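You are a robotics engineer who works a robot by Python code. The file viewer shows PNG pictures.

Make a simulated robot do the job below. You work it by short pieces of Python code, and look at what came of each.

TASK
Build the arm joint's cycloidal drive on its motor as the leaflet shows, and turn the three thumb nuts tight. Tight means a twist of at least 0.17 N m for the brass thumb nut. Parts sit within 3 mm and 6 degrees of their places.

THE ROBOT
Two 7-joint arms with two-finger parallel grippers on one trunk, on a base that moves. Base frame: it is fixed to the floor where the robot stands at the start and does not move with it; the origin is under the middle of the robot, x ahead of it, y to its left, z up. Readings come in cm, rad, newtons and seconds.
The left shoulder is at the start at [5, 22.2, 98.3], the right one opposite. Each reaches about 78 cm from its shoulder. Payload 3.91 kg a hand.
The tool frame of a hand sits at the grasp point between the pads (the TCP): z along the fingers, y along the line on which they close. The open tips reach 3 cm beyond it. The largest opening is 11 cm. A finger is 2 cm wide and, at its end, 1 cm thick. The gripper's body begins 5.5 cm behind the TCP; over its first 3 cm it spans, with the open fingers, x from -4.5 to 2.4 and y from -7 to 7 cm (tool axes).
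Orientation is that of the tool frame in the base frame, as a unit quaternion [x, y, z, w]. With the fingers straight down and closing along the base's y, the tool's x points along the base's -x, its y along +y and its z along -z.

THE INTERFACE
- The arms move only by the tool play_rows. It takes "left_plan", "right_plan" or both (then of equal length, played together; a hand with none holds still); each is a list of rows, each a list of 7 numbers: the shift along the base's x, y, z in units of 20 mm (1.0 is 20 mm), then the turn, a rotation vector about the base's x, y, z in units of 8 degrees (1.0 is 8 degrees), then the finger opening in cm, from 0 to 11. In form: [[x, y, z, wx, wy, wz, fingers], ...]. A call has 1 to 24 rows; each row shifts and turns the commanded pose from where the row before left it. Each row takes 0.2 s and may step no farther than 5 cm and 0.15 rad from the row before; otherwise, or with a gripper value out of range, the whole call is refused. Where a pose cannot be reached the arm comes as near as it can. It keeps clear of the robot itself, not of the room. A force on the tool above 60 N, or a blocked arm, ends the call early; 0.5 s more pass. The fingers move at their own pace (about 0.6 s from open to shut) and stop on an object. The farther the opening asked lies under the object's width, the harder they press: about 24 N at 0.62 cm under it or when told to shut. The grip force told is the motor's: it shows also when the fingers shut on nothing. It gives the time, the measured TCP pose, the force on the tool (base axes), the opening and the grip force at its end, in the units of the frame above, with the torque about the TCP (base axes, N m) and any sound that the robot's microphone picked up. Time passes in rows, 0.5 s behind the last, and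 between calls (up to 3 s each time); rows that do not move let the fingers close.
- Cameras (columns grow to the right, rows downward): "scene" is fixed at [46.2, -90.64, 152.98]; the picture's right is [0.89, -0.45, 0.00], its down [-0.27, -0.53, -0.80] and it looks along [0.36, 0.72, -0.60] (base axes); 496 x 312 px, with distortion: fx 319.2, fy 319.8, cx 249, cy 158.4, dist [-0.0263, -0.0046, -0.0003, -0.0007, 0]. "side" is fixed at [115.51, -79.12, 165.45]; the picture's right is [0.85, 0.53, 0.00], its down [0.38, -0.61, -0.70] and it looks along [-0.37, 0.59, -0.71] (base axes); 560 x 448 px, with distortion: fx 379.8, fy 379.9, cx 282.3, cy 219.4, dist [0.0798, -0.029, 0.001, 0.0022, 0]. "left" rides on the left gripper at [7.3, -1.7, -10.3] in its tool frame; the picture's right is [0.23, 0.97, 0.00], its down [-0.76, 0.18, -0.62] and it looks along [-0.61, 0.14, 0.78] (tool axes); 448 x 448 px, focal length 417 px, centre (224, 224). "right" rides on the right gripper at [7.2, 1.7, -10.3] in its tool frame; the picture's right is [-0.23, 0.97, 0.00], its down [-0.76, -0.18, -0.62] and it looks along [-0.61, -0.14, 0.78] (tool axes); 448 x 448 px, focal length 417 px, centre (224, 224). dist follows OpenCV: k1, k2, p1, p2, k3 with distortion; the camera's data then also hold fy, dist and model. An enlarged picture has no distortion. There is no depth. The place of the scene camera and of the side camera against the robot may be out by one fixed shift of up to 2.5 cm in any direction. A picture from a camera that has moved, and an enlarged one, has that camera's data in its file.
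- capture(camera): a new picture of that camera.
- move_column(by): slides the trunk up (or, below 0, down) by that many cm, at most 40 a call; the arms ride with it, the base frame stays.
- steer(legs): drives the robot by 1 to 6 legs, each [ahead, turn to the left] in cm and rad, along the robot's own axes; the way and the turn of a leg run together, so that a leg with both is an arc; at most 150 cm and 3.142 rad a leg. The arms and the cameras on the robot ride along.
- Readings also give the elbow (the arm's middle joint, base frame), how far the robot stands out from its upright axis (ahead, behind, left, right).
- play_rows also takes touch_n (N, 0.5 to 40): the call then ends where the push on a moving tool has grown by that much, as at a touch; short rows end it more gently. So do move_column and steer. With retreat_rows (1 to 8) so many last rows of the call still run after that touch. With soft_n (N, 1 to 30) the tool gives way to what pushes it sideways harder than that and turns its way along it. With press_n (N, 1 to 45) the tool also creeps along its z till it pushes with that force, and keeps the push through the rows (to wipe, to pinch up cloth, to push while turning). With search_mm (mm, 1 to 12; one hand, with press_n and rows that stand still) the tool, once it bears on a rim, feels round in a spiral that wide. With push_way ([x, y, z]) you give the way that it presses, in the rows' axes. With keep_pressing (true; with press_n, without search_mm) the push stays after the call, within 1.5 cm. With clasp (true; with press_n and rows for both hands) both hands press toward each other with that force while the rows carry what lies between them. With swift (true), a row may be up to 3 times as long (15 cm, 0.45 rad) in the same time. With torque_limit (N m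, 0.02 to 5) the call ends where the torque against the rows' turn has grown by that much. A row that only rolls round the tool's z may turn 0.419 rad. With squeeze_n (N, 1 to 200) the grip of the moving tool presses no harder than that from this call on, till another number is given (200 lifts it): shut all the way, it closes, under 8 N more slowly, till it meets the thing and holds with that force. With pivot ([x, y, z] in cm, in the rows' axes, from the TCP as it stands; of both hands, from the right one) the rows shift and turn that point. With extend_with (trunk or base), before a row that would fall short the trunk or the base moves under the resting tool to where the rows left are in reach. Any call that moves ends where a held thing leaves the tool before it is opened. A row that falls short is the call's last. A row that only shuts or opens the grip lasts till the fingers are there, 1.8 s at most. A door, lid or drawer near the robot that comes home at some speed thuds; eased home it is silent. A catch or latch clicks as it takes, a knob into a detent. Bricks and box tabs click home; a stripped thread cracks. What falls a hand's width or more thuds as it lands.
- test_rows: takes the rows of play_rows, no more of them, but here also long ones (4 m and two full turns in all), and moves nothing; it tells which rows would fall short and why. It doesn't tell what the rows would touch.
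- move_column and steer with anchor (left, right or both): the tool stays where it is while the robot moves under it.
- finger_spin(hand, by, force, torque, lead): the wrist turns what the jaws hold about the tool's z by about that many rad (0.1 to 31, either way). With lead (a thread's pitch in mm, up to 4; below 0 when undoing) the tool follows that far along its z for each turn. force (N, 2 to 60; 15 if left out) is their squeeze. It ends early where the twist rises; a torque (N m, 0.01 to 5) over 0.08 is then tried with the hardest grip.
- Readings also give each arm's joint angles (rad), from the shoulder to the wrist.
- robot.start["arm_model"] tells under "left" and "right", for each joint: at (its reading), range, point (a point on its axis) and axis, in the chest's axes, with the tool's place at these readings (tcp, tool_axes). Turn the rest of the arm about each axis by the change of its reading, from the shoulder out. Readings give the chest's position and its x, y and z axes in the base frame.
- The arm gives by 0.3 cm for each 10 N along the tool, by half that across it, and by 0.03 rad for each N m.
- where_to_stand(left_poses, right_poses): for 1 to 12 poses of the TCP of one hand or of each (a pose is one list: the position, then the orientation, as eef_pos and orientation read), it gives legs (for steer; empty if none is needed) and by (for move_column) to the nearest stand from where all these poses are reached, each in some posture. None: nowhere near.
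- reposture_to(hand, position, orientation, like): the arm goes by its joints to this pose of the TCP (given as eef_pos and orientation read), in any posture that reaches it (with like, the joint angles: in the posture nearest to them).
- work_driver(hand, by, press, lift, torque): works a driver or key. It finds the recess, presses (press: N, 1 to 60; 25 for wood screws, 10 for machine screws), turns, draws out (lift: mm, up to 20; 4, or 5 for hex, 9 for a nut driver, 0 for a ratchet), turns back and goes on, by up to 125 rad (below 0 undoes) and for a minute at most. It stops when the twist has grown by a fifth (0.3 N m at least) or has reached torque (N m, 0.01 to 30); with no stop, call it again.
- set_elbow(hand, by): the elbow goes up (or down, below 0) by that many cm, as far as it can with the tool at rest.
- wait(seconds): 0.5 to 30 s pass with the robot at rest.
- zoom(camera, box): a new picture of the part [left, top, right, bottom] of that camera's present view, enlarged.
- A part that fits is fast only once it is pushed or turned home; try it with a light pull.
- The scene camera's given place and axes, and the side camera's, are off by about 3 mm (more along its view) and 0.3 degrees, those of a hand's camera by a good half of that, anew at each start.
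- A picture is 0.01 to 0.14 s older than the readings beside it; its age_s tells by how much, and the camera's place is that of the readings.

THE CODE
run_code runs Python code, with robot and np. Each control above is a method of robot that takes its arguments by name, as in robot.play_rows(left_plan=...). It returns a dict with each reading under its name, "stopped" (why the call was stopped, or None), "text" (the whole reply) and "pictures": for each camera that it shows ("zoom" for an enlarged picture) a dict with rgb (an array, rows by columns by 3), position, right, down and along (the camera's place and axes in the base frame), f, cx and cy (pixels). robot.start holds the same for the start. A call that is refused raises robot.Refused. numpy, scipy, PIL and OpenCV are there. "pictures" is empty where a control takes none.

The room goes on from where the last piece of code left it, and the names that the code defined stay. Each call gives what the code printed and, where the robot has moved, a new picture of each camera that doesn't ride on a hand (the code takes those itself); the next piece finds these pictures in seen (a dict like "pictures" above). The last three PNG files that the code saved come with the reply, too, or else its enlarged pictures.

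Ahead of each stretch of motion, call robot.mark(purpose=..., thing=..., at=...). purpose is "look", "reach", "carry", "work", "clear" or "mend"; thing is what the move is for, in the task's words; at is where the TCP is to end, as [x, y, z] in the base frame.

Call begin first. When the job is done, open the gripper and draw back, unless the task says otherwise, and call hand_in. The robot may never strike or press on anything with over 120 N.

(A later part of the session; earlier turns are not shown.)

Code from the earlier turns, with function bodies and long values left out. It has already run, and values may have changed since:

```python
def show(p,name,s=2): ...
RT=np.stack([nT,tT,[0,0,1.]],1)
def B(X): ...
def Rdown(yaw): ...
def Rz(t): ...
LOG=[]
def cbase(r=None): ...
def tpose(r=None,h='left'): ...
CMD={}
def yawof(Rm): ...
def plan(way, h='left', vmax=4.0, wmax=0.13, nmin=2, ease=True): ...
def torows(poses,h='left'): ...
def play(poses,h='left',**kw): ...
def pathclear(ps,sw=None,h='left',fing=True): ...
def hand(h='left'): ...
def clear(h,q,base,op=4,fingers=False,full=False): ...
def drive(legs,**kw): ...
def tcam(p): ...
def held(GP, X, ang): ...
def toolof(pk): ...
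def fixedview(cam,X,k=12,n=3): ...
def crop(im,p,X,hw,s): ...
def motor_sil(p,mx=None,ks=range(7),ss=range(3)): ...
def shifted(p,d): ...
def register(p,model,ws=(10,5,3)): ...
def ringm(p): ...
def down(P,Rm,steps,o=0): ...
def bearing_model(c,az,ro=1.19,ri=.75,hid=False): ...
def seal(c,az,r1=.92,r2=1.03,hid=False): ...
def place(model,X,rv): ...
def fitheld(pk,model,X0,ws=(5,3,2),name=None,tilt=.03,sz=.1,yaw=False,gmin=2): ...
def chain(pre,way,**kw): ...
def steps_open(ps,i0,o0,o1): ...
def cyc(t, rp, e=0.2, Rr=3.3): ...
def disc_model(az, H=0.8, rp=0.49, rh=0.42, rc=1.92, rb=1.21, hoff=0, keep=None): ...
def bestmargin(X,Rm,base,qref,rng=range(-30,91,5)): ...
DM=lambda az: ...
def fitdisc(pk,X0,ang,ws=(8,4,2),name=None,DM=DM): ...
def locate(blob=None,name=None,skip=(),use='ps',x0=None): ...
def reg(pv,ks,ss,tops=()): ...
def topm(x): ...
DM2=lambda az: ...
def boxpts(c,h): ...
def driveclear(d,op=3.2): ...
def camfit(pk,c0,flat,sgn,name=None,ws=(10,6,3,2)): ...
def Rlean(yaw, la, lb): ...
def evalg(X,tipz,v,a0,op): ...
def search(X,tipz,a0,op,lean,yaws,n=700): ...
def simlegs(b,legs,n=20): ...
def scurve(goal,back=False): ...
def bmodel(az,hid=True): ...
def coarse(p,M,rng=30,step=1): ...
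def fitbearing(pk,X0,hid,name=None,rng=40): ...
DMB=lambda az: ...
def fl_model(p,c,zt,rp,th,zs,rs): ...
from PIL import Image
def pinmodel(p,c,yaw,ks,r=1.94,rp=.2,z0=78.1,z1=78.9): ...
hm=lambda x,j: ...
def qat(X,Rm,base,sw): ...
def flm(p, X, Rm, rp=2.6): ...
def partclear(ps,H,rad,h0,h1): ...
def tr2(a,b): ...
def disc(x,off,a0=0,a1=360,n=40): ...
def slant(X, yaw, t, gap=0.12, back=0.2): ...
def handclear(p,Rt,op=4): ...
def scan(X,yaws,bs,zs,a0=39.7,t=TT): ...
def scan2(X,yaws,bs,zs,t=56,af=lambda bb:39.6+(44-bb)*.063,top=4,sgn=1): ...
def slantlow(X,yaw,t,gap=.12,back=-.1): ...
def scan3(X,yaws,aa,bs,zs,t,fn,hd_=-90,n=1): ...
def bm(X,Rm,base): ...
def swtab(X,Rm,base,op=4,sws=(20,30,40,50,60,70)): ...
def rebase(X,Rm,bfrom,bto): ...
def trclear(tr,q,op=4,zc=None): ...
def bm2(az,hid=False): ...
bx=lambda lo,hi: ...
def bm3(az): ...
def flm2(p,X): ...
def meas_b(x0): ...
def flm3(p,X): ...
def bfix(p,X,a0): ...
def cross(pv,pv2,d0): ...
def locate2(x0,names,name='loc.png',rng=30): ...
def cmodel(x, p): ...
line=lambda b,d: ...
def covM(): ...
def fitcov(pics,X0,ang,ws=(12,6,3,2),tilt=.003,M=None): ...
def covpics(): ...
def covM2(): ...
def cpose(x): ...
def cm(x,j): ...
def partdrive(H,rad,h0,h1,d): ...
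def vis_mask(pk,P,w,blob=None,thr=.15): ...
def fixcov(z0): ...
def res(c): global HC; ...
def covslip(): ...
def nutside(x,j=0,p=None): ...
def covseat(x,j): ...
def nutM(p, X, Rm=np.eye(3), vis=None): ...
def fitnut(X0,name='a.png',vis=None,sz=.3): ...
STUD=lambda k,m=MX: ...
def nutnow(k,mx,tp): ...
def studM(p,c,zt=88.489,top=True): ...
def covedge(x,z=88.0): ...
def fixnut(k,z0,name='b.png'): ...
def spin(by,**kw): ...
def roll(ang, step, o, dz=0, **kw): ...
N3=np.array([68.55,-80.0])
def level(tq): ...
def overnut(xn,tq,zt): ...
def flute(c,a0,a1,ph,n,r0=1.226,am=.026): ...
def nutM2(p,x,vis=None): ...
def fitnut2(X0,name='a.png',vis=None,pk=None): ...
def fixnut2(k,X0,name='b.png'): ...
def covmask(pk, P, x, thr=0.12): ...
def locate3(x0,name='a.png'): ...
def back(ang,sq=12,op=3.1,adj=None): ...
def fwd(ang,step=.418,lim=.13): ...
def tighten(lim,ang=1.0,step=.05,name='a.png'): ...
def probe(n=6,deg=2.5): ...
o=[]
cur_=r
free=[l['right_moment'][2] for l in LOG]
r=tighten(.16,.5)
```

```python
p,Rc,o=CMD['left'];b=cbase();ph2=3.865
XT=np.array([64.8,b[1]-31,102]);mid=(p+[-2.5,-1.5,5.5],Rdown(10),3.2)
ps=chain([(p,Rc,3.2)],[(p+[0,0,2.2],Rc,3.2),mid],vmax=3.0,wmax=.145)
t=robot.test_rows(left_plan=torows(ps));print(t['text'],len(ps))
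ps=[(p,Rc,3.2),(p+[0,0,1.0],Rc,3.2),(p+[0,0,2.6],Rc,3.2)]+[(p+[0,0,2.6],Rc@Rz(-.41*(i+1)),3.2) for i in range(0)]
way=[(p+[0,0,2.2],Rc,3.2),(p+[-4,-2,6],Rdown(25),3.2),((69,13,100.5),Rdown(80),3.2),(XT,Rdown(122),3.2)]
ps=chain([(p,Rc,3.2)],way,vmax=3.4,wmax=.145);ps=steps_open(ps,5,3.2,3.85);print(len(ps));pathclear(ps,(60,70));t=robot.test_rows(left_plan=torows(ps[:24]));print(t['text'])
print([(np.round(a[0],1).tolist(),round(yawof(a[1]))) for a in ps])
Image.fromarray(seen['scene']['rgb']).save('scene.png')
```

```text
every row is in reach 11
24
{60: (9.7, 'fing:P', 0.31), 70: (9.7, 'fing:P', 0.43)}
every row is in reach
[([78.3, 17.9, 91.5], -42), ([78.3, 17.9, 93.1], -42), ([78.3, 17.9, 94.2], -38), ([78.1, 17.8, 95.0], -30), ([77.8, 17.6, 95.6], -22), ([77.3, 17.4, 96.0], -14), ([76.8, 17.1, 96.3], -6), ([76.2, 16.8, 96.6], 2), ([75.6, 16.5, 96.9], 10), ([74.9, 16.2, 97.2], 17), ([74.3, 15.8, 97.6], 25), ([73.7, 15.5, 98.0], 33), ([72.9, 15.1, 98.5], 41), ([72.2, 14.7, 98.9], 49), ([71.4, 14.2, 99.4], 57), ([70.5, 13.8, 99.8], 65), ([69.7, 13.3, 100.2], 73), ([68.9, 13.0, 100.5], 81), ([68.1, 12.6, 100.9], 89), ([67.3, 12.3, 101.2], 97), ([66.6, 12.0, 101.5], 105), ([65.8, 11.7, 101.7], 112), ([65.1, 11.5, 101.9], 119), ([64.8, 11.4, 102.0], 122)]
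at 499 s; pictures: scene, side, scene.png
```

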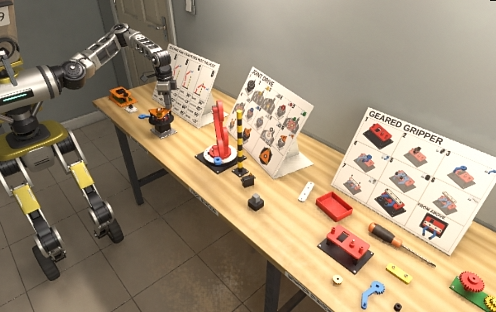

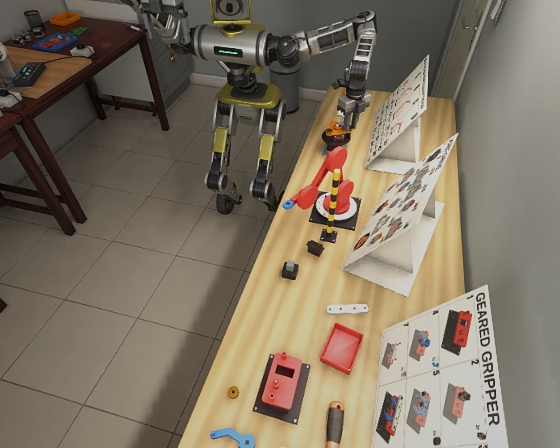

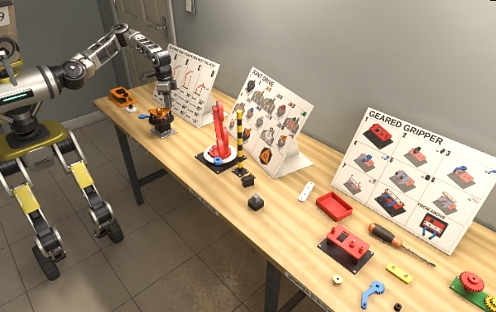

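```python
robot.mark(purpose='clear',thing='second brass thumb nut',at=[float(v) for v in B(XT)])
r=play(ps);d=84
pw=tcam(hand());show(pw,'b.png',2)
c=trclear(line(cbase(),d),np.array(cur_['left_joint angles']),3.85);print(c)
if c[0]>3 and not r['stopped']:
    robot.mark(purpose='reach',thing='third brass thumb nut',at=[float(v) for v in B(np.r_[N3,81.4])])
    r=drive([(d,0)])
    ps=plan([(np.r_[N3+[-1,1.5],92],Rdown(141),3.85),(np.r_[N3,84.6],Rdown(150),3.85)],vmax=3.6);o=pathclear(ps,(50,60));t=robot.test_rows(left_plan=torows(ps));print(t['text'])
    if t['text'].startswith('every') and not r['stopped']:
        r=play(ps);xn3,pk=fitnut2(np.r_[N3,79.2]);tq=toolof(pk)
```

```text
t 503.9 stop None | tcp [ 64.78  11.42 101.97] yaw 122.3 z [ 0.006 -0.002 -1.   ] F [0.0, 0.8, 0.3] M [-0.02, -0.03, -0.02] w 3.87 0.1
   q [ 0.168  2.26  -0.063  2.028 -0.901  1.4    0.867] sw 59 base [26.41 42.29] -89.5 chest [ 26.33  42.36 105.77] [44.5, 29.3, 52.4, 33.9]
    ["left joints allow a turn about the tool's z of: [4.014, -2.269]"]
(4.720816578902156, 'fing:toy', [27.0, 6.0])
t 508.3 stop None | tcp [ 65.8  -73.93 102.03] yaw 122.1 z [ 0.004  0.002 -1.   ] F [-0.6, -0.5, -1.0] M [0.0, 0.01, 0.0] w 3.87 0.0
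   q [ 0.168  2.258 -0.063  2.028 -0.901  1.4    0.864] sw 59 base [ 27.55 -42.69] -89.0 chest [ 27.4  -42.95 105.74] [44.6, 29.3, 52.4, 33.8]
{50: (4.0, 'fing:kit', 0.19), 60: (4.0, 'fing:kit', 0.33)}
every row is in reach
t 510.4 stop None | tcp [ 68.63 -79.93  84.62] yaw 149.8 z [-0.003 -0.001 -1.   ] F [0.1, 0.3, 0.5] M [0.01, -0.01, 0.02] w 3.87 0.1
   q [-0.475  2.227 -0.035  1.892 -1.084  0.89   1.332] sw 44 base [ 27.57 -42.63] -89.3 chest [ 27.44 -42.88 105.8 ] [44.5, 29.3, 52.7, 33.9]
    ["left joints allow a turn about the tool's z of: [4.363, -1.92]"]
fit [ 68.527 -79.927  79.132   1.348   0.327] n 320 med 0.18
nut in tool [-0.037  0.069  5.483]
at 510 s; pictures: scene, side, b.png, a.png
```

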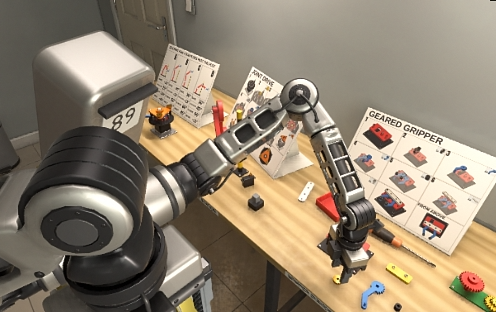

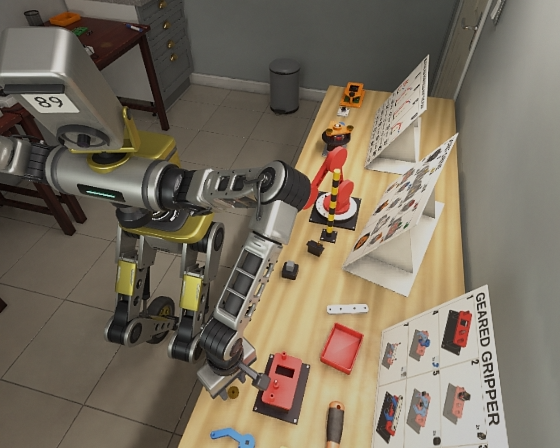

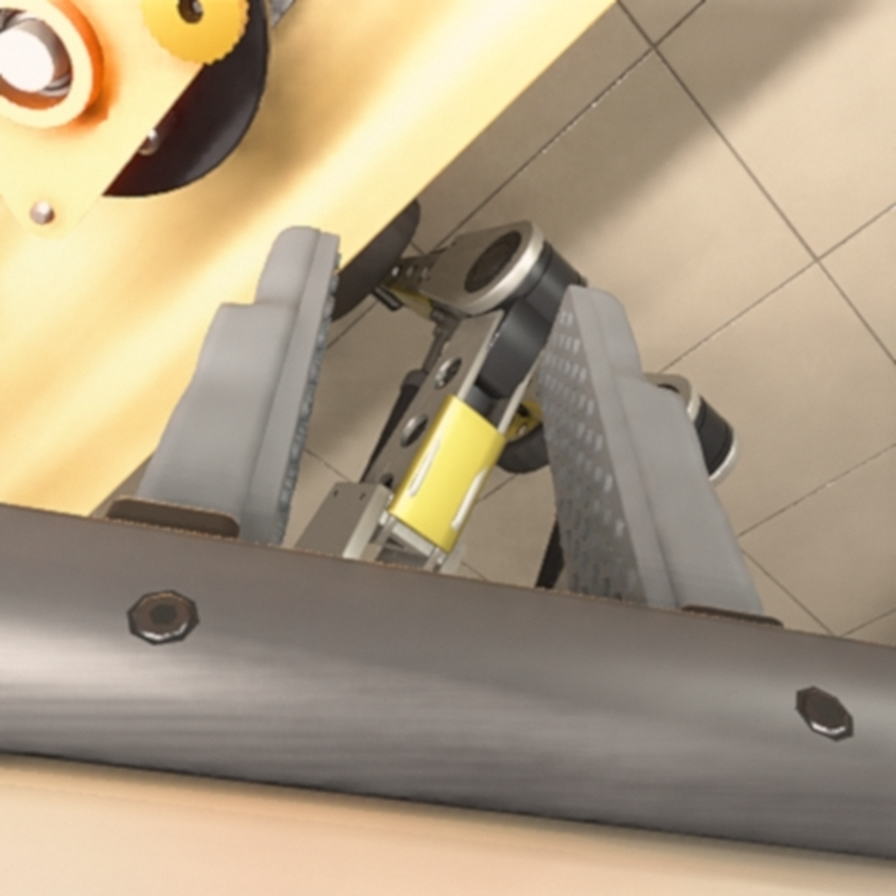

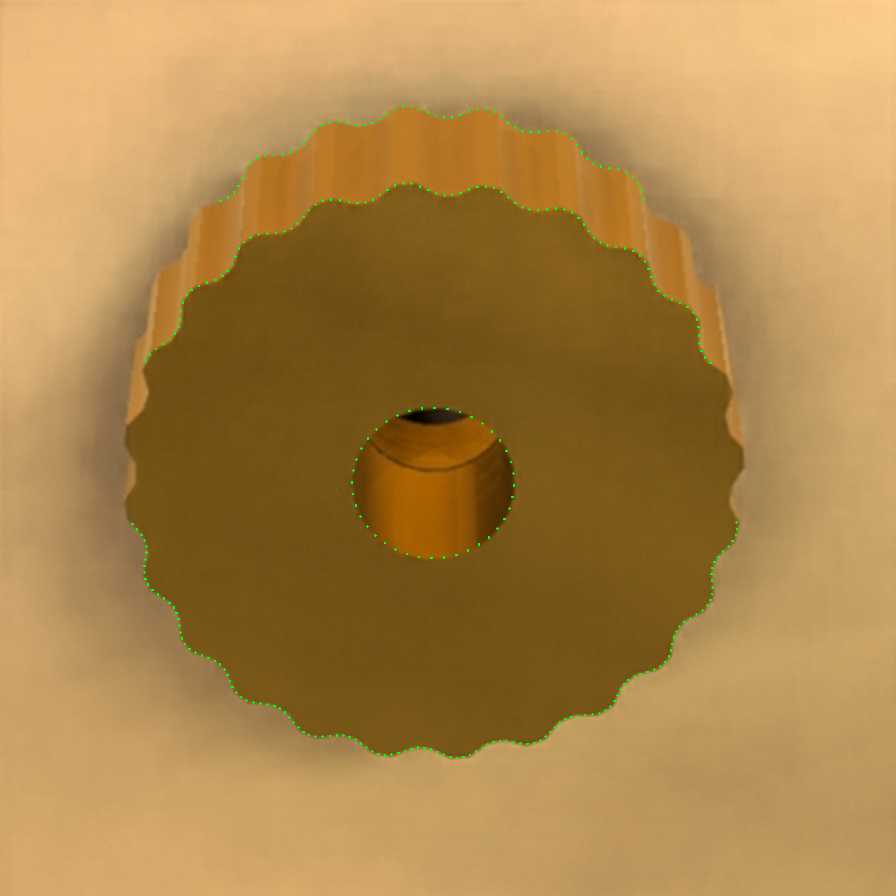

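```python
G=CMD['left'][0]+(xn3[:3]+[0,0,2.2]-tq[0])
r=play(plan([(G,level(tq),3.85)],vmax=1.6))
xn3,pk=fitnut2(xn3[:3]);tq=toolof(pk);e=tq[1].T@(xn3[:3]-tq[0])-[-0.005,0.005,2.17]
if np.linalg.norm(e)<.45:
    p,Rc,o=CMD['left'];P=p+Rc@e
    r=play([(P,Rc,3.3),(P,Rc,0)],squeeze_n=20)
    x_,pk=fitnut2(xn3[:3],vis=True);GP=toolof(pk);HN=held(GP,x_[:3],0)
    b=cbase();XT=np.array([65.5,b[1]-29,102]);d=-90
    ps=plan([(P+[-.2,0,4],Rc,0),(np.r_[N3+[-2,3.5],93],Rdown(175),0),(XT,Rdown(205),0)],vmax=3.6,wmax=.14);pathclear([(a,b_,2.4) for a,b_,c in ps],(50,60));t=robot.test_rows(left_plan=torows(ps));print(t['text'],len(ps))
    print(trclear(line(b,d),qat(XT,Rdown(205),b,58),2.4))
    S1=STUD(1,np.r_[73.68,17.83,86.87,0])
    for bb in(45,48,51):swtab(S1+[0,0,3.5],Rdown(245),(26.5,bb,b[2],106),2.4,(40,50,60,70,80))
```

```text
t 511.9 stop None | tcp [ 68.54 -80.06  81.3 ] yaw 149.8 z [-0.002  0.001 -1.   ] F [0.0, -0.4, -0.6] M [-0.02, 0.03, 0.02] w 3.87 0.0
   q [-0.595  2.225 -0.012  1.878 -1.126  0.799  1.36 ] sw 41 base [ 27.57 -42.63] -89.3 chest [ 27.44 -42.88 105.8 ] [44.5, 29.3, 52.7, 33.9]
    ["left joints allow a turn about the tool's z of: [4.363, -1.92]"]
fit [ 68.526 -79.979  79.193   1.364   0.328] n 320 med 0.22
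nut in tool [0.018 0.043 2.108]
t 513.1 stop None | tcp [ 68.49 -80.08  81.35] yaw 150.2 z [ 0.008 -0.001 -1.   ] F [-0.2, -0.1, -0.8] M [-0.01, 0.01, -0.03] w 2.38 18.4
   q [-0.6    2.238 -0.01   1.878 -1.127  0.798  1.377] sw 40 base [ 27.57 -42.63] -89.3 chest [ 27.45 -42.88 105.8 ] [44.5, 29.3, 52.5, 33.9]
    ["left joints allow a turn about the tool's z of: [4.363, -1.92]"]
fit [ 68.454 -79.998  79.139   1.09    0.328] n 320 med 0.34
nut in tool [-0.067  0.011  2.219]
{50: (3.3, 'fing:kit', 0.15), 60: (3.3, 'fing:kit', 0.3)}
every row is in reach 10
(5.915434870388572, 'fing:tip', [27.0, 3.0])
[71.3 21.9 92. ] 40:0.11/16.0fing:P 50:0.22/16.0fing:P 60:0.17/15.9fing:P 70:0.11/15.9fing:P 80:0.07/15.9fing:P
[71.3 21.9 92. ] 40:0.15/16.0fing:P 50:0.21/15.9fing:P 60:0.13/15.9fing:P 70:0.07/15.9fing:P 80:0.03/15.9fing:P
[71.3 21.9 92. ] 40:0.19/16.0fing:P 50:0.18/15.9fing:P 60:0.11/15.9fing:P 70:0.05/15.9fing:P 80:0.01/15.9fing:P
at 513 s; pictures: scene, side, a.png
```

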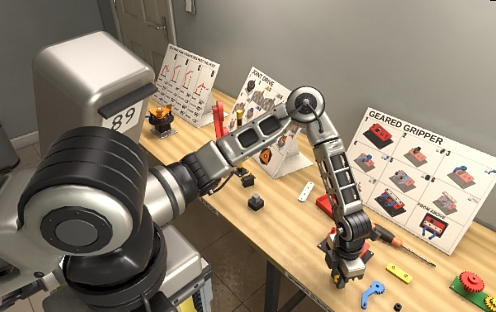

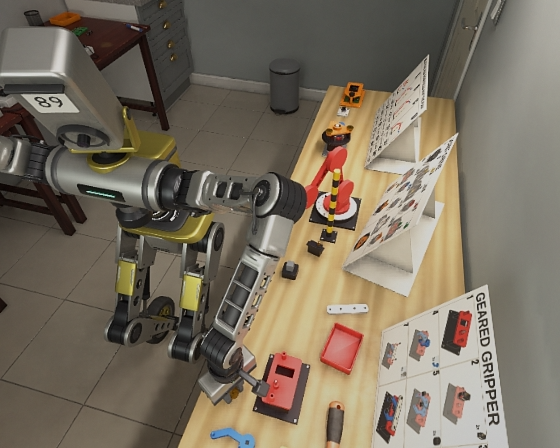

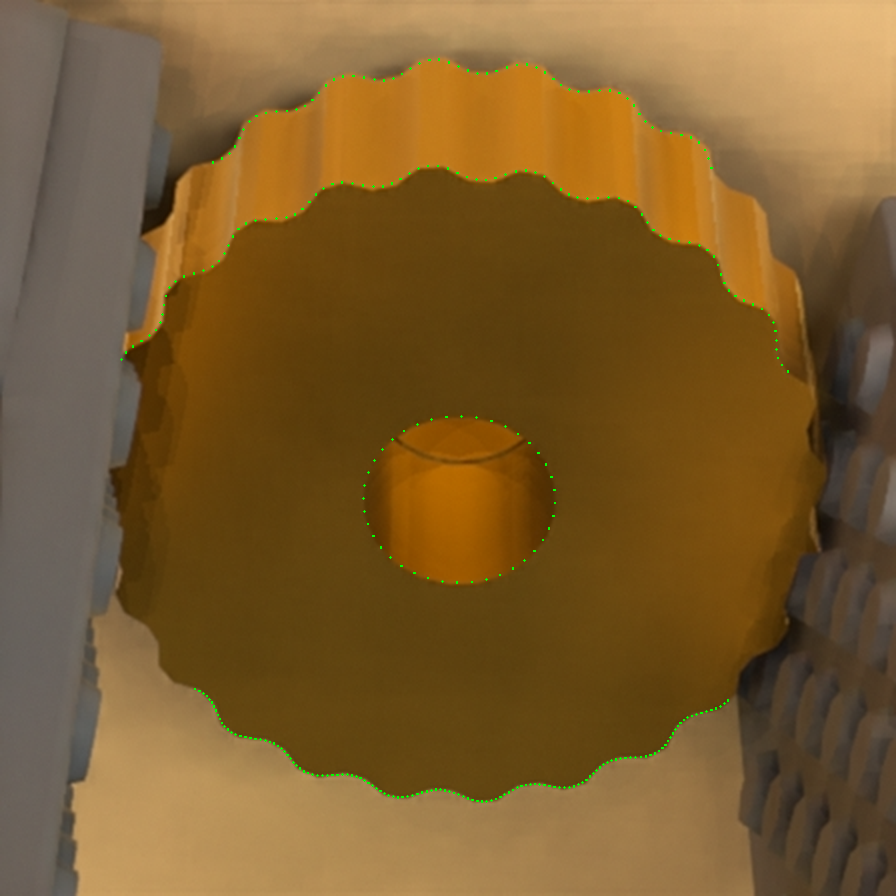

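```python
robot.mark(purpose='carry',thing='third brass thumb nut',at=[float(v) for v in B(S1+[0,0,3.4])])
r=play(ps)
c=trclear(line(cbase(),d),np.array(cur_['left_joint angles']),2.4);print(c)
if c[0]>3 and not r['stopped']:
    r=drive([(d,0)])
    Ph=S1+[0,0,2.22+1.3+.65];Y=232
    ps=plan([((68.5,20.5,98),Rdown(222),0),(Ph+[-.2,0,1.6],Rdown(Y-1),0),(Ph,Rdown(Y),0)],vmax=3.0,wmax=.14);pathclear([(a,b_,2.4) for a,b_,c in ps],(55,65));t=robot.test_rows(left_plan=torows(ps));print(t['text'],[np.round(a[0],1).tolist() for a in ps])
    if t['text'].startswith('every') and not r['stopped']:
        r=play(ps);mx,tp=locate3(np.r_[73.68,17.85,86.87,0]);dd=nutnow(1,mx,tp);X=fixnut2(1,dd+[0,0,1.3])
```

```text
t 516.1 stop None | tcp [ 65.55 -71.86 101.96] yaw -155.0 z [ 0.    -0.006 -1.   ] F [0.0, 0.7, -0.7] M [-0.02, 0.02, 0.01] w 2.36 18.7
   q [ 0.269  2.318 -0.164  2.101 -0.864  1.358  2.281] sw 57 base [ 27.57 -42.63] -89.3 chest [ 27.39 -42.92 105.91] [44.5, 29.3, 51.3, 33.9]
    ["left joints allow a turn about the tool's z of: [5.585, -0.873]"]
(5.9828291843842125, 'fing:tip', [27.0, 4.0])
t 520.7 stop None | tcp [ 64.57  18.35 102.01] yaw -155.1 z [ 0.    -0.006 -1.   ] F [-0.3, 0.7, 0.5] M [-0.01, -0.03, -0.01] w 2.36 18.0
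   q [ 0.264  2.318 -0.161  2.1   -0.862  1.36   2.283] sw 57 base [26.43 47.25] -89.5 chest [ 26.47  47.42 105.91] [44.4, 29.3, 51.3, 33.9]
{55: (16.4, 'fing:P', 0.22), 65: (16.4, 'fing:P', 0.34)}
every row is in reach [[65.2, 18.7, 101.5], [66.4, 19.3, 100.4], [67.8, 20.1, 98.8], [69.2, 20.9, 97.2], [70.7, 21.7, 95.3], [71.2, 21.9, 93.7], [71.3, 21.9, 92.7]]
t 522.6 stop None | tcp [71.26 21.71 92.71] yaw -128.0 z [-0.003  0.001 -1.   ] F [-0.9, -0.3, -0.8] M [0.02, 0.01, -0.01] w 2.36 18.9
   q [ 0.33   2.313 -0.635  2.154 -1.03   1.073  2.55 ] sw 50 base [26.44 47.2 ] -89.5 chest [ 26.52  47.15 105.94] [44.5, 29.3, 51.8, 33.9]
    ["left joints allow a turn about the tool's z of: [5.76, -0.698]"]
fit [73.703 17.812 86.868] n 153 med 0.34
nut bottom - stud top [-0.119 -0.241  0.712] tool z [-0.002  0.002 -1.   ]
outline: nut top - stud top [-0.122 -0.189  1.994]
at 523 s; pictures: scene, side, a.png, b.png
```

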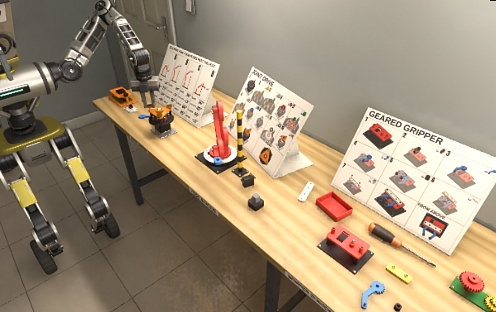

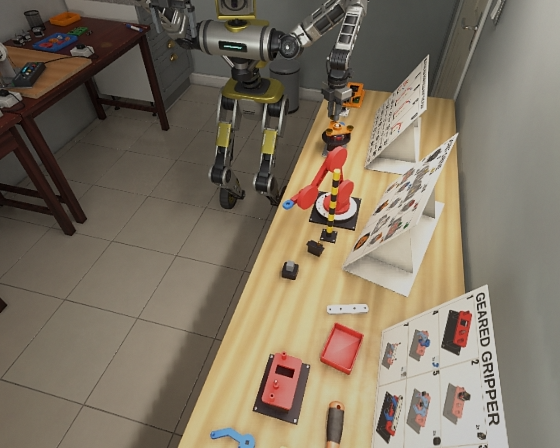

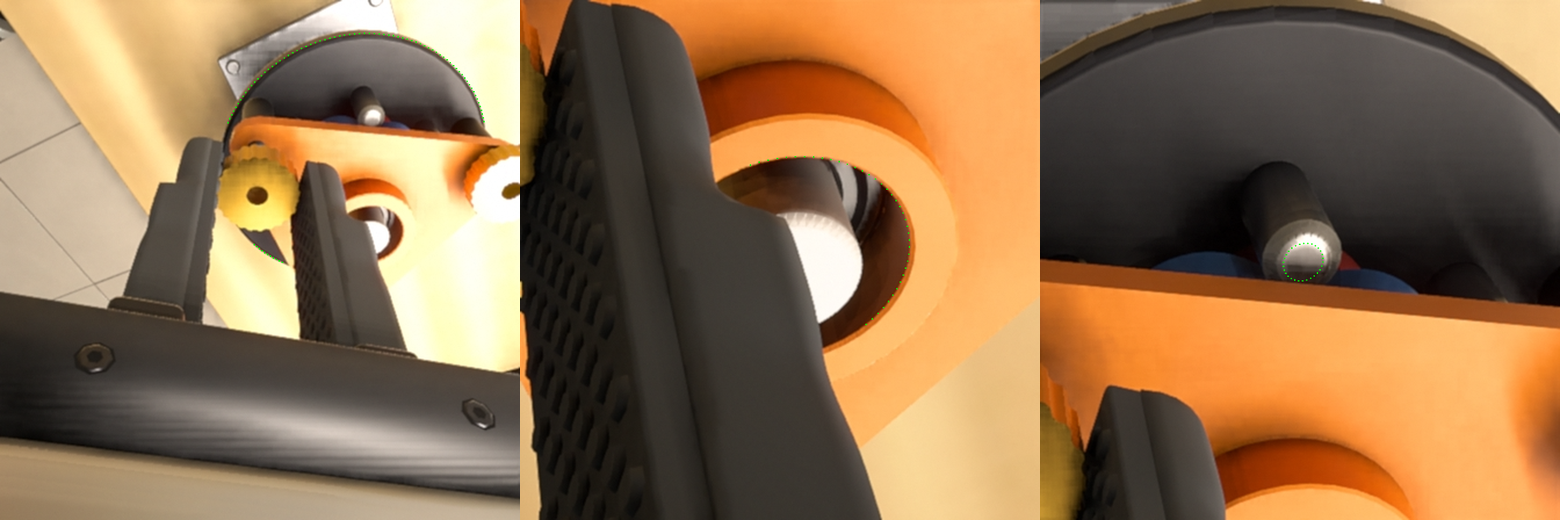

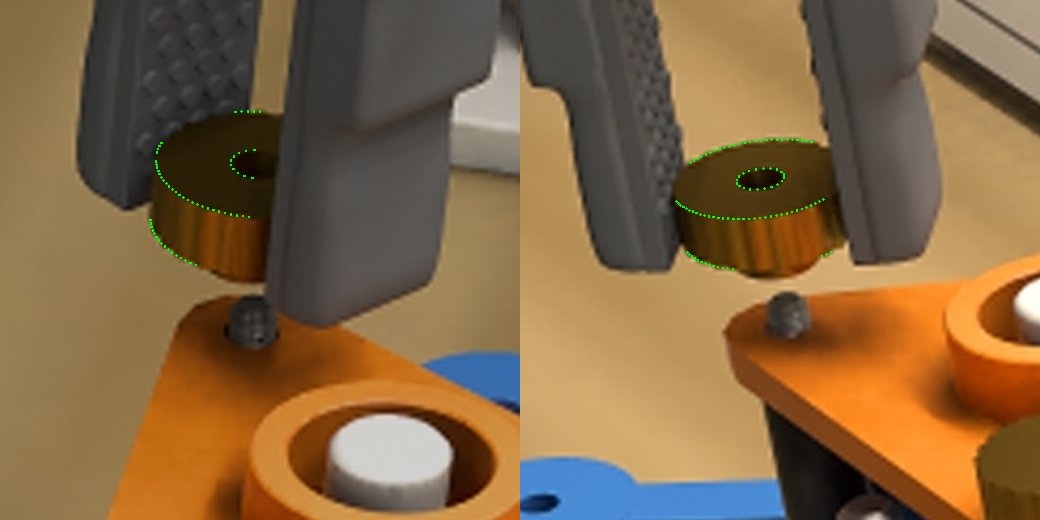

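```python
p,Rc,o=CMD['left'];e=(dd+X-[0,0,1.3])/2
r=play(plan([(p-e+[0,0,.12],Rc,0)],vmax=.4))
mx,tp=locate3(mx);dd=nutnow(1,mx,tp);X=fixnut2(1,dd+[0,0,1.3])
```

```text
t 524.4 stop None | tcp [71.41 22.02 91.93] yaw -128.0 z [-0.002 -0.001 -1.   ] F [0.4, -2.2, -0.5] M [-0.09, 0.0, -0.01] w 2.36 18.6
   q [ 0.333  2.311 -0.66   2.164 -1.045  1.051  2.548] sw 50 base [26.44 47.2 ] -89.5 chest [ 26.53  47.14 105.94] [44.5, 29.3, 51.8, 33.9]
    ["left joints allow a turn about the tool's z of: [5.76, -0.698]"]
fit [73.689 17.805 86.789] n 149 med 0.32
nut bottom - stud top [-0.007  0.031  0.085] tool z [-0.003 -0.001 -1.   ]
outline: nut top - stud top [-0.01   0.063  1.366]
at 524 s; pictures: scene, side, a.png, b.png
```

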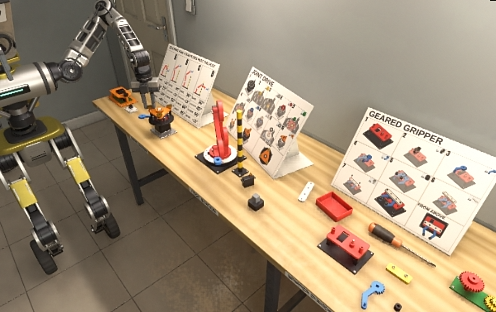

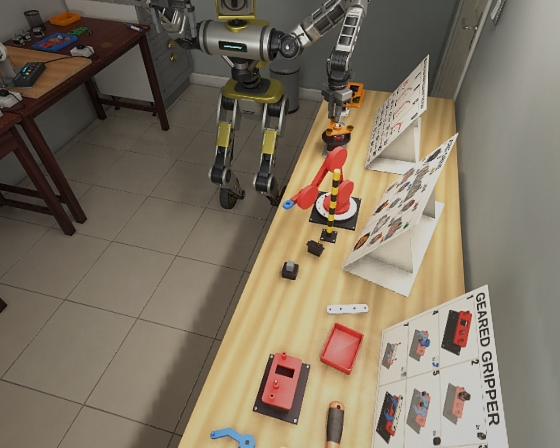

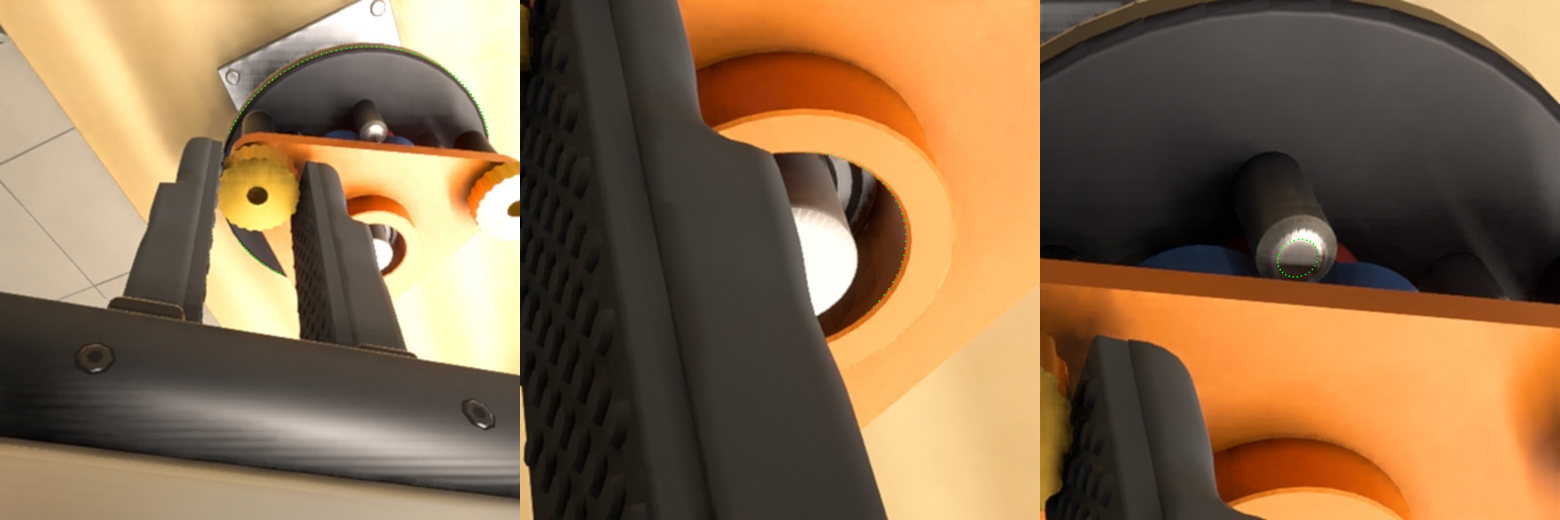

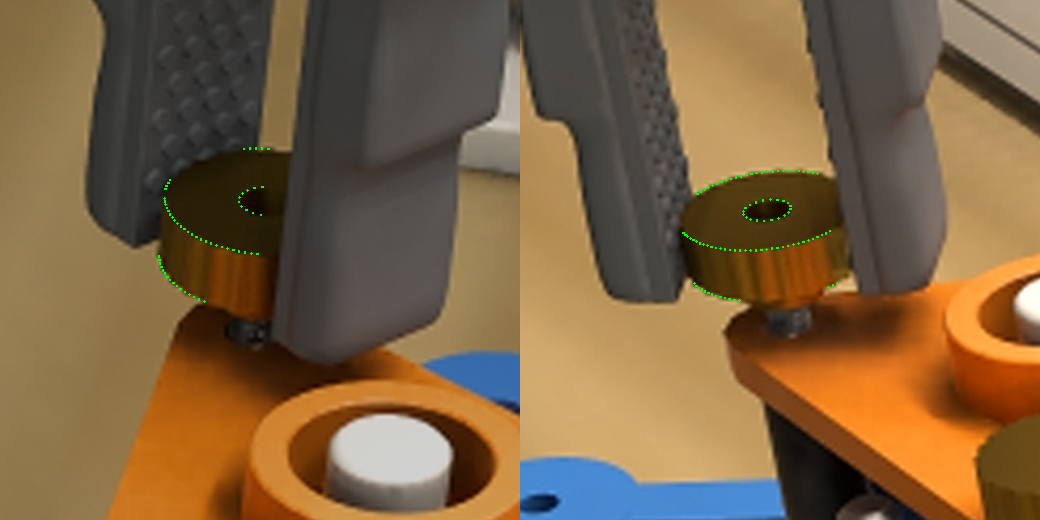

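```python
p,Rc,o=CMD['left']
r=play(down(p-[-0.01,0.055,.04],Rc,[.06,.06,.06,.06,.06]),touch_n=3)
X=fixnut2(1,np.r_[0,0,1.22]);x_,pk=fitnut2(tpose()[0]-[0,0,2.2],vis=True);tq=toolof(pk);en=tq[1].T@(x_[:3]-tq[0])
def rollp(ang,step,o,piv,dz=0):
    p,Rc,_=CMD['left'];n=int(np.ceil(abs(ang)/step-1e-6));piv=np.r_[piv[:2],0];c=p+Rc@piv
    return [(c-Rc@Rz(ang*(i+1)/n)@piv-[0,0,dz*(i+1)/n],Rc@Rz(ang*(i+1)/n),o) for i in range(n)]
if r['stopped'] and abs(X[2]-1.22)<.07 and np.hypot(*X[:2])<.08:
    robot.mark(purpose='work',thing='third brass thumb nut',at=[float(v) for v in B(tpose()[0]-[0,0,.39])])
    r=play(rollp(5.3,.418,0,en,dz=.1),torque_limit=.13,squeeze_n=12)
```

```text
t 526.1 stop stopped in row 6 (left hand): the force on the tool changed by as much as was asked; the commanded pose now lies on the row's line, as far along as the tool got | tcp [71.37 21.93 91.91] yaw -128.0 z [ 0.  0. -1.] F [0.5, 0.1, -0.3] M [-0.08, -0.05, -0.02] w 2.36 18.3
   q [ 0.328  2.309 -0.658  2.164 -1.049  1.049  2.553] sw 50 base [26.44 47.2 ] -89.5 chest [ 26.52  47.15 105.94] [44.5, 29.3, 51.9, 33.9]
    ["left joints allow a turn about the tool's z of: [5.76, -0.698]", "stopped in row 6 (left hand): the force on the tool changed by as much as was asked; the commanded pose now lies on the row's line, as far along as the tool got"]
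outline: nut top - stud top [-0.019  0.042  1.221]
fit [71.288 21.853 89.792  3.947  0.324] n 320 med 0.24
nut in tool [-0.049  0.004  2.184]
t 529.2 stop None | tcp [71.33 21.94 91.88] yaw -72.0 z [-0.004 -0.001 -1.   ] F [1.4, -4.7, 2.4] M [-0.08, -0.07, -0.01] w 2.37 12.0
   q [ 0.895  1.986 -0.899  2.164 -1.332  1.459 -2.581] sw 78 base [26.44 47.2 ] -89.5 chest [ 26.42  47.39 105.8 ] [44.5, 29.3, 56.4, 34.0]
    ["left joints allow a turn about the tool's z of: [0.349, -5.934]"]
at 529 s; pictures: scene, side, b.png, a.png
```

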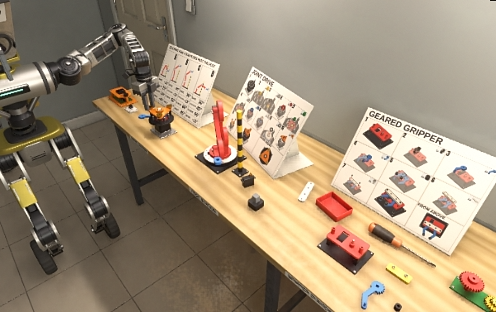

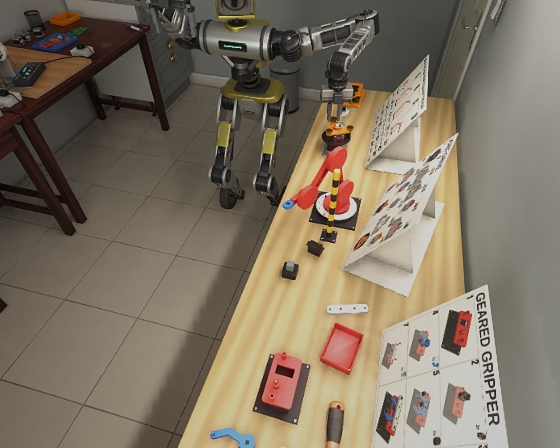

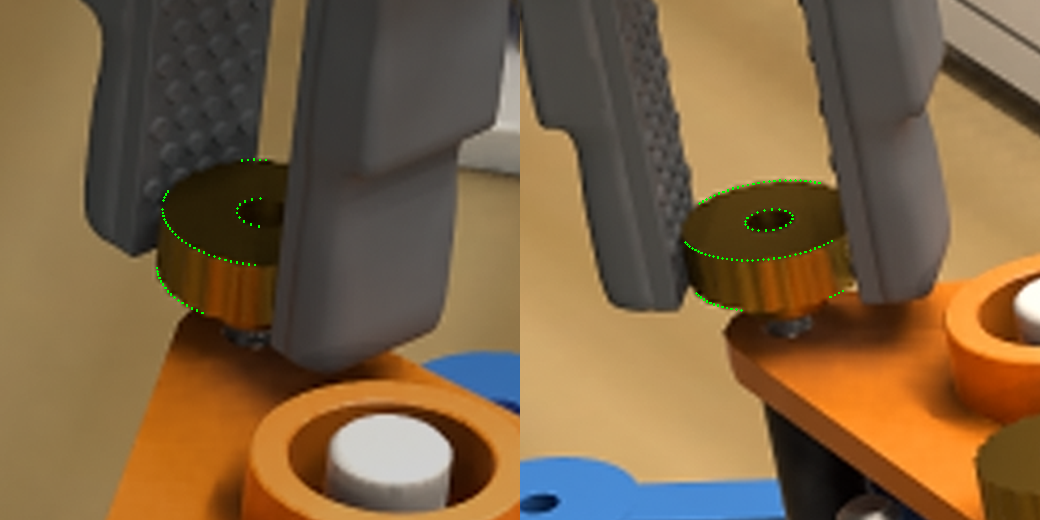

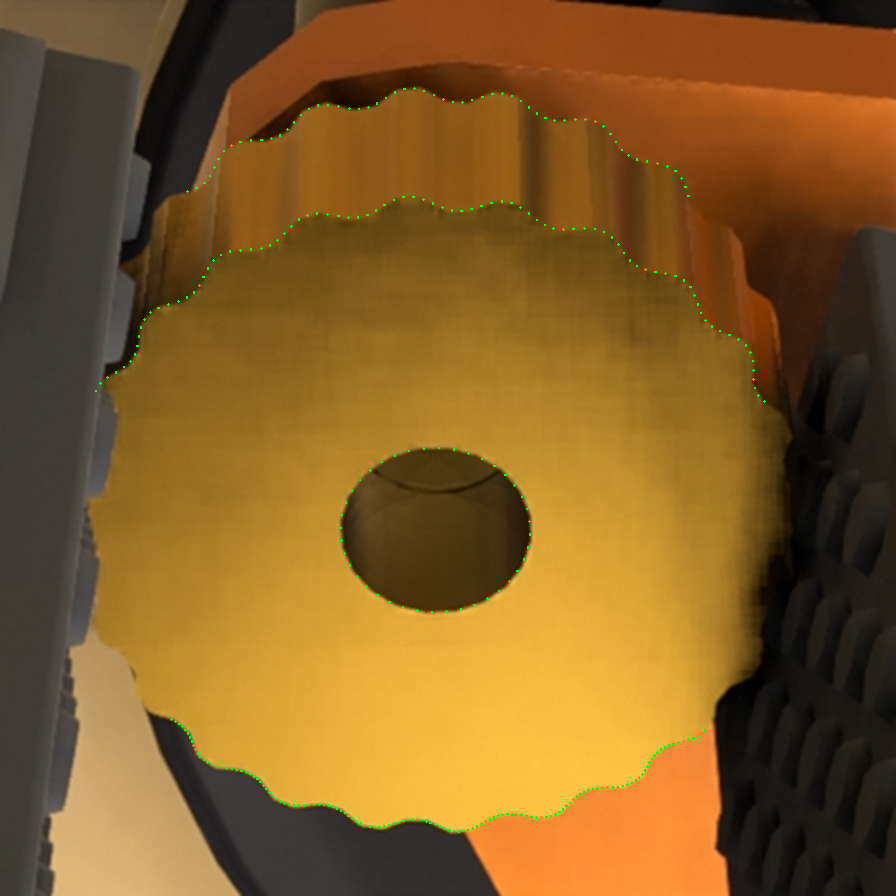

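```python
X=fixnut2(1,np.r_[0,0,1.15]);x_,pk=fitnut2(tpose()[0]-[0,0,2.2],vis=True)
print(clear('left',np.array(cur_['left_joint angles']),cbase(),3,True,True))
```

```text
outline: nut top - stud top [-0.015  0.054  1.129]
fit [71.32  21.866 89.78   2.288  0.323] n 320 med 0.21
nut in tool [-0.04  0.    2.16]
{'fing:P': 15.5, 'hand:P': 17.4, 'neck:P': 21.9, 'upper:P': 23.8}
at 529 s; pictures: b.png, a.png
```

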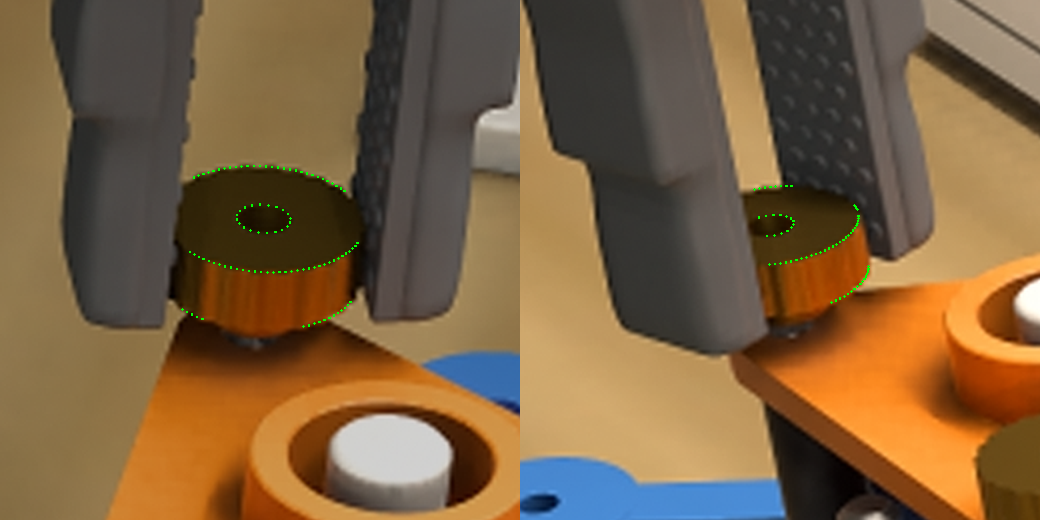

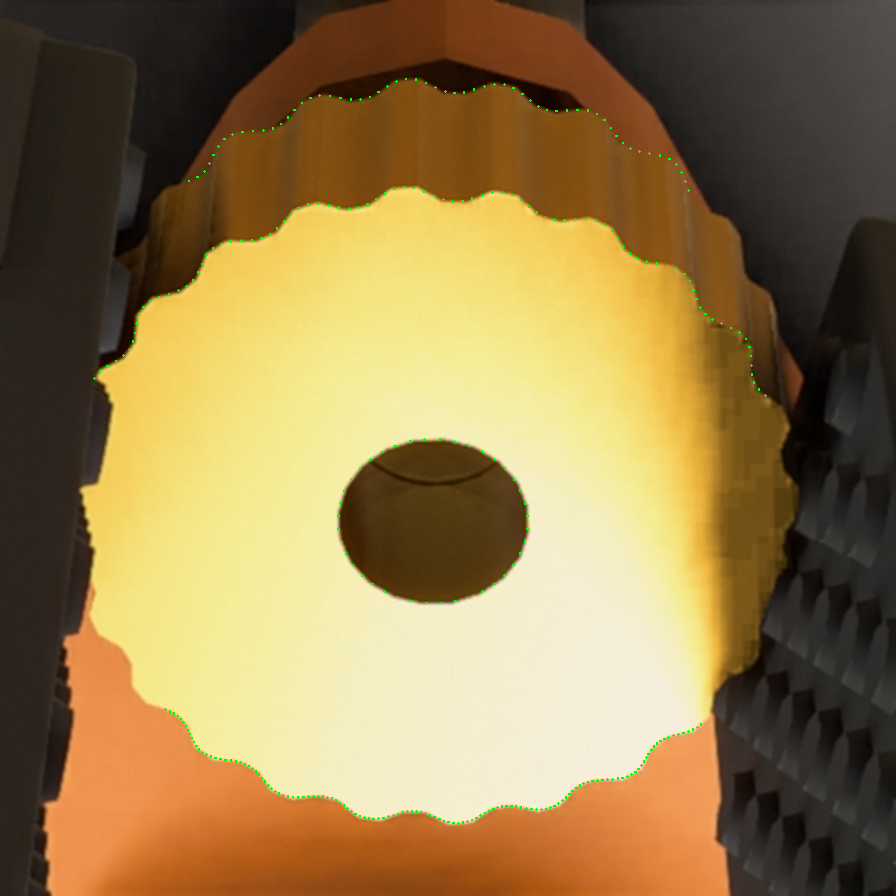

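```python
import io,contextlib
def recentre():
    with contextlib.redirect_stdout(io.StringIO()):x_,pk=fitnut2(tpose()[0]-[0,0,2.15],vis=True,name=None)
    tq=toolof(pk);en=tq[1].T@(x_[:3]-tq[0]);F=RT.T@np.array(cur_['left_force']);adj=np.clip(.7*(F*[.015,.015,.03]+tq[1]@(en-[0,0,2.15])),-.12,.12);print('   nut in tool',en.round(3),'adj',adj.round(3));return adj
def back2(ang,sq=12,op=3.1):
    adj=recentre();p,Rc,o=CMD['left'];ps=[(p+adj*.5,Rc,op)]+[(a+adj,b_,c) for a,b_,c in roll(-ang,.418,op)]
    ps=[(p,Rc,op)]+ps[1:];ps+=[(ps[-1][0],ps[-1][1],0)];return play(ps,squeeze_n=sq)
for i in range(3):
    r=back2(5.3)
    if r['stopped'] or not 2.3<cur_['left_gripper_width']<2.6:break
    r=fwd(5.3)
    if r['stopped']:break
X=fixnut2(1,np.r_[0,0,.88])
```

```text
nut in tool [-0.039  0.     2.157] adj [ 0.009 -0.077  0.045]
t 533.6 stop None | tcp [71.37 21.95 91.85] yaw -127.8 z [ 0.002  0.001 -1.   ] F [2.6, -0.6, 0.2] M [0.0, 0.0, 0.0] w 2.42 11.0
   q [ 0.323  2.313 -0.66   2.168 -1.051  1.038  2.553] sw 49 base [26.44 47.2 ] -89.5 chest [ 26.37  47.37 105.92] [44.5, 29.3, 51.8, 33.9]
    ["left joints allow a turn about the tool's z of: [5.76, -0.698]"]
t 536.9 stop None | tcp [71.3  21.85 91.68] yaw -72.0 z [-0.006 -0.    -1.   ] F [1.7, -4.8, 0.4] M [-0.08, -0.09, 0.01] w 2.42 11.0
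   q [ 0.888  1.984 -0.89   2.164 -1.332  1.461 -2.581] sw 78 base [26.44 47.2 ] -89.5 chest [ 26.52  47.25 105.83] [44.5, 29.3, 56.4, 33.8]
    ["left joints allow a turn about the tool's z of: [0.349, -5.934]"]
   nut in tool [0.009 0.004 2.131] adj [ 0.004 -0.046  0.021]
t 541.5 stop None | tcp [71.28 21.89 91.75] yaw -128.1 z [ 0.003  0.003 -1.   ] F [2.3, -1.2, 0.3] M [-0.02, 0.0, 0.05] w 2.43 11.0
   q [ 0.304  2.325 -0.654  2.168 -1.038  1.026  2.545] sw 48 base [26.44 47.2 ] -89.5 chest [ 26.54  47.26 105.79] [44.5, 29.3, 51.6, 33.8]
    ["left joints allow a turn about the tool's z of: [5.76, -0.698]"]
t 544.6 stop None | tcp [71.26 21.89 91.55] yaw -71.9 z [-0.003 -0.    -1.   ] F [0.0, -0.5, 0.5] M [-0.01, 0.05, 0.02] w 2.42 10.8
   q [ 0.876  1.99  -0.885  2.164 -1.328  1.452 -2.58 ] sw 78 base [26.44 47.2 ] -89.5 chest [ 26.49  47.29 105.69] [44.5, 29.3, 56.3, 33.8]
    ["left joints allow a turn about the tool's z of: [0.349, -5.934]"]
   nut in tool [-0.041  0.002  2.081] adj [ 0.009 -0.032  0.059]
t 548.6 stop None | tcp [71.39 21.82 91.74] yaw -128.0 z [-0.002  0.006 -1.   ] F [0.5, -0.3, 1.2] M [0.0, -0.01, 0.01] w 2.42 11.1
   q [ 0.318  2.307 -0.654  2.164 -1.049  1.044  2.553] sw 49 base [26.44 47.2 ] -89.5 chest [ 26.45  47.23 105.75] [44.5, 29.3, 51.9, 33.8]
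    ["left joints allow a turn about the tool's z of: [5.76, -0.698]"]
t 551.9 stop None | tcp [71.32 21.88 91.55] yaw -71.9 z [ 0.003  0.    -1.   ] F [1.4, -1.2, 3.3] M [-0.03, -0.14, -0.06] w 2.41 11.1
   q [ 0.901  1.976 -0.911  2.168 -1.349  1.459 -2.573] sw 78 base [26.44 47.2 ] -89.5 chest [ 26.51  47.33 106.05] [44.5, 29.3, 56.5, 34.0]
    ["left joints allow a turn about the tool's z of: [0.349, -5.934]"]
outline: nut top - stud top [-0.016  0.053  0.877]
at 552 s; pictures: scene, side, b.png
```

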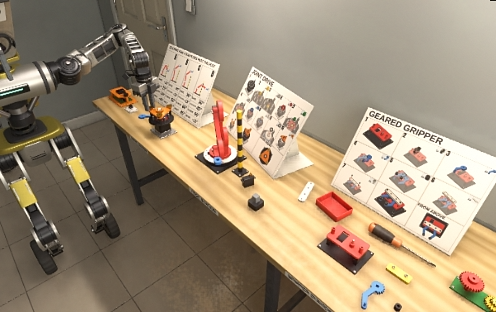

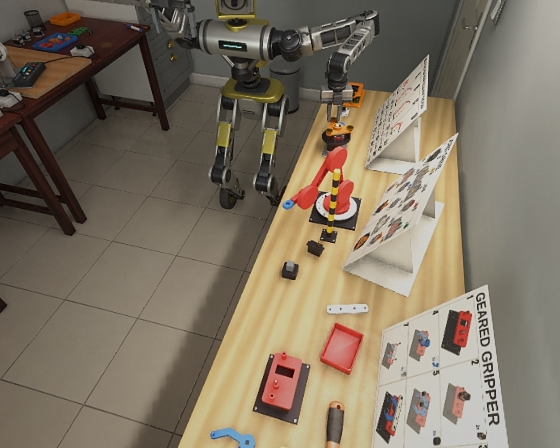

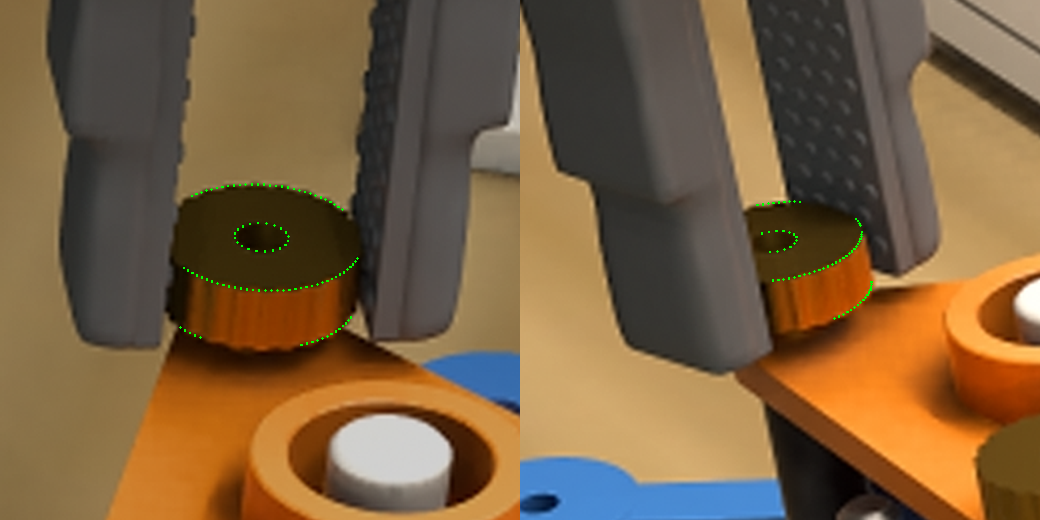

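```python
r=back2(5.3,sq=200)
xa_,pa=fitnut2(tpose()[0]-[0,0,2.15],vis=True,name=None);y0=yawof(tpose()[1])
p,Rc,o=CMD['left'];angs=np.cumsum([.418]*7+[.25,.18]+[.12]*15)
r=play([(p-[0,0,.05*min(a/3.5,1)],Rc@Rz(a),0) for a in angs],torque_limit=.20)
xb_,pb=fitnut2(tpose()[0]-[0,0,2.15],vis=True,name=None);dy=(y0-yawof(tpose()[1]))%360;ph=np.degrees(xa_[3]-xb_[3])/24
print('hand turned %.1f deg, %.2f rad'%(dy,np.radians(dy)),'slip (mod 15) %.1f'%((dy-ph)%15))
X=fixnut2(1,np.r_[0,0,.82])
```

```text
nut in tool [-0.002  0.005  2.159] adj [ 0.014 -0.017  0.063]
t 555.8 stop None | tcp [71.33 21.9  91.53] yaw -127.8 z [ 0.003 -0.001 -1.   ] F [-0.4, 1.0, 0.1] M [-0.03, -0.07, 0.04] w 2.39 23.8
   q [ 0.33   2.295 -0.661  2.168 -1.07   1.045  2.569] sw 50 base [26.44 47.2 ] -89.5 chest [ 26.46  47.3  105.88] [44.5, 29.3, 52.1, 33.9]
    ["left joints allow a turn about the tool's z of: [5.76, -0.698]"]
fit [71.302 21.854 89.447  5.766  0.324] n 320 med 0.23
nut in tool [-0.028  0.005  2.147]
t 563.7 stop None | tcp [71.32 21.88 91.38] yaw -63.2 z [-0.     0.003 -1.   ] F [-1.0, -0.2, 0.3] M [0.02, 0.05, 0.22] w 2.4 24.4
   q [ 0.864  1.991 -0.876  2.166 -1.328  1.449 -2.428] sw 77 base [26.44 47.2 ] -89.5 chest [ 26.45  47.36 105.66] [44.5, 29.3, 56.3, 33.8]
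    ["left joints allow a turn about the tool's z of: [0.524, -5.76]"]
fit [71.348 21.893 89.38   1.449  0.322] n 320 med 0.2
nut in tool [-0.011  0.003  2.135]
hand turned 295.4 deg, 5.16 rad slip (mod 15) 0.1
outline: nut top - stud top [-0.013  0.037  0.823]
at 564 s; pictures: scene, side, b.png
```

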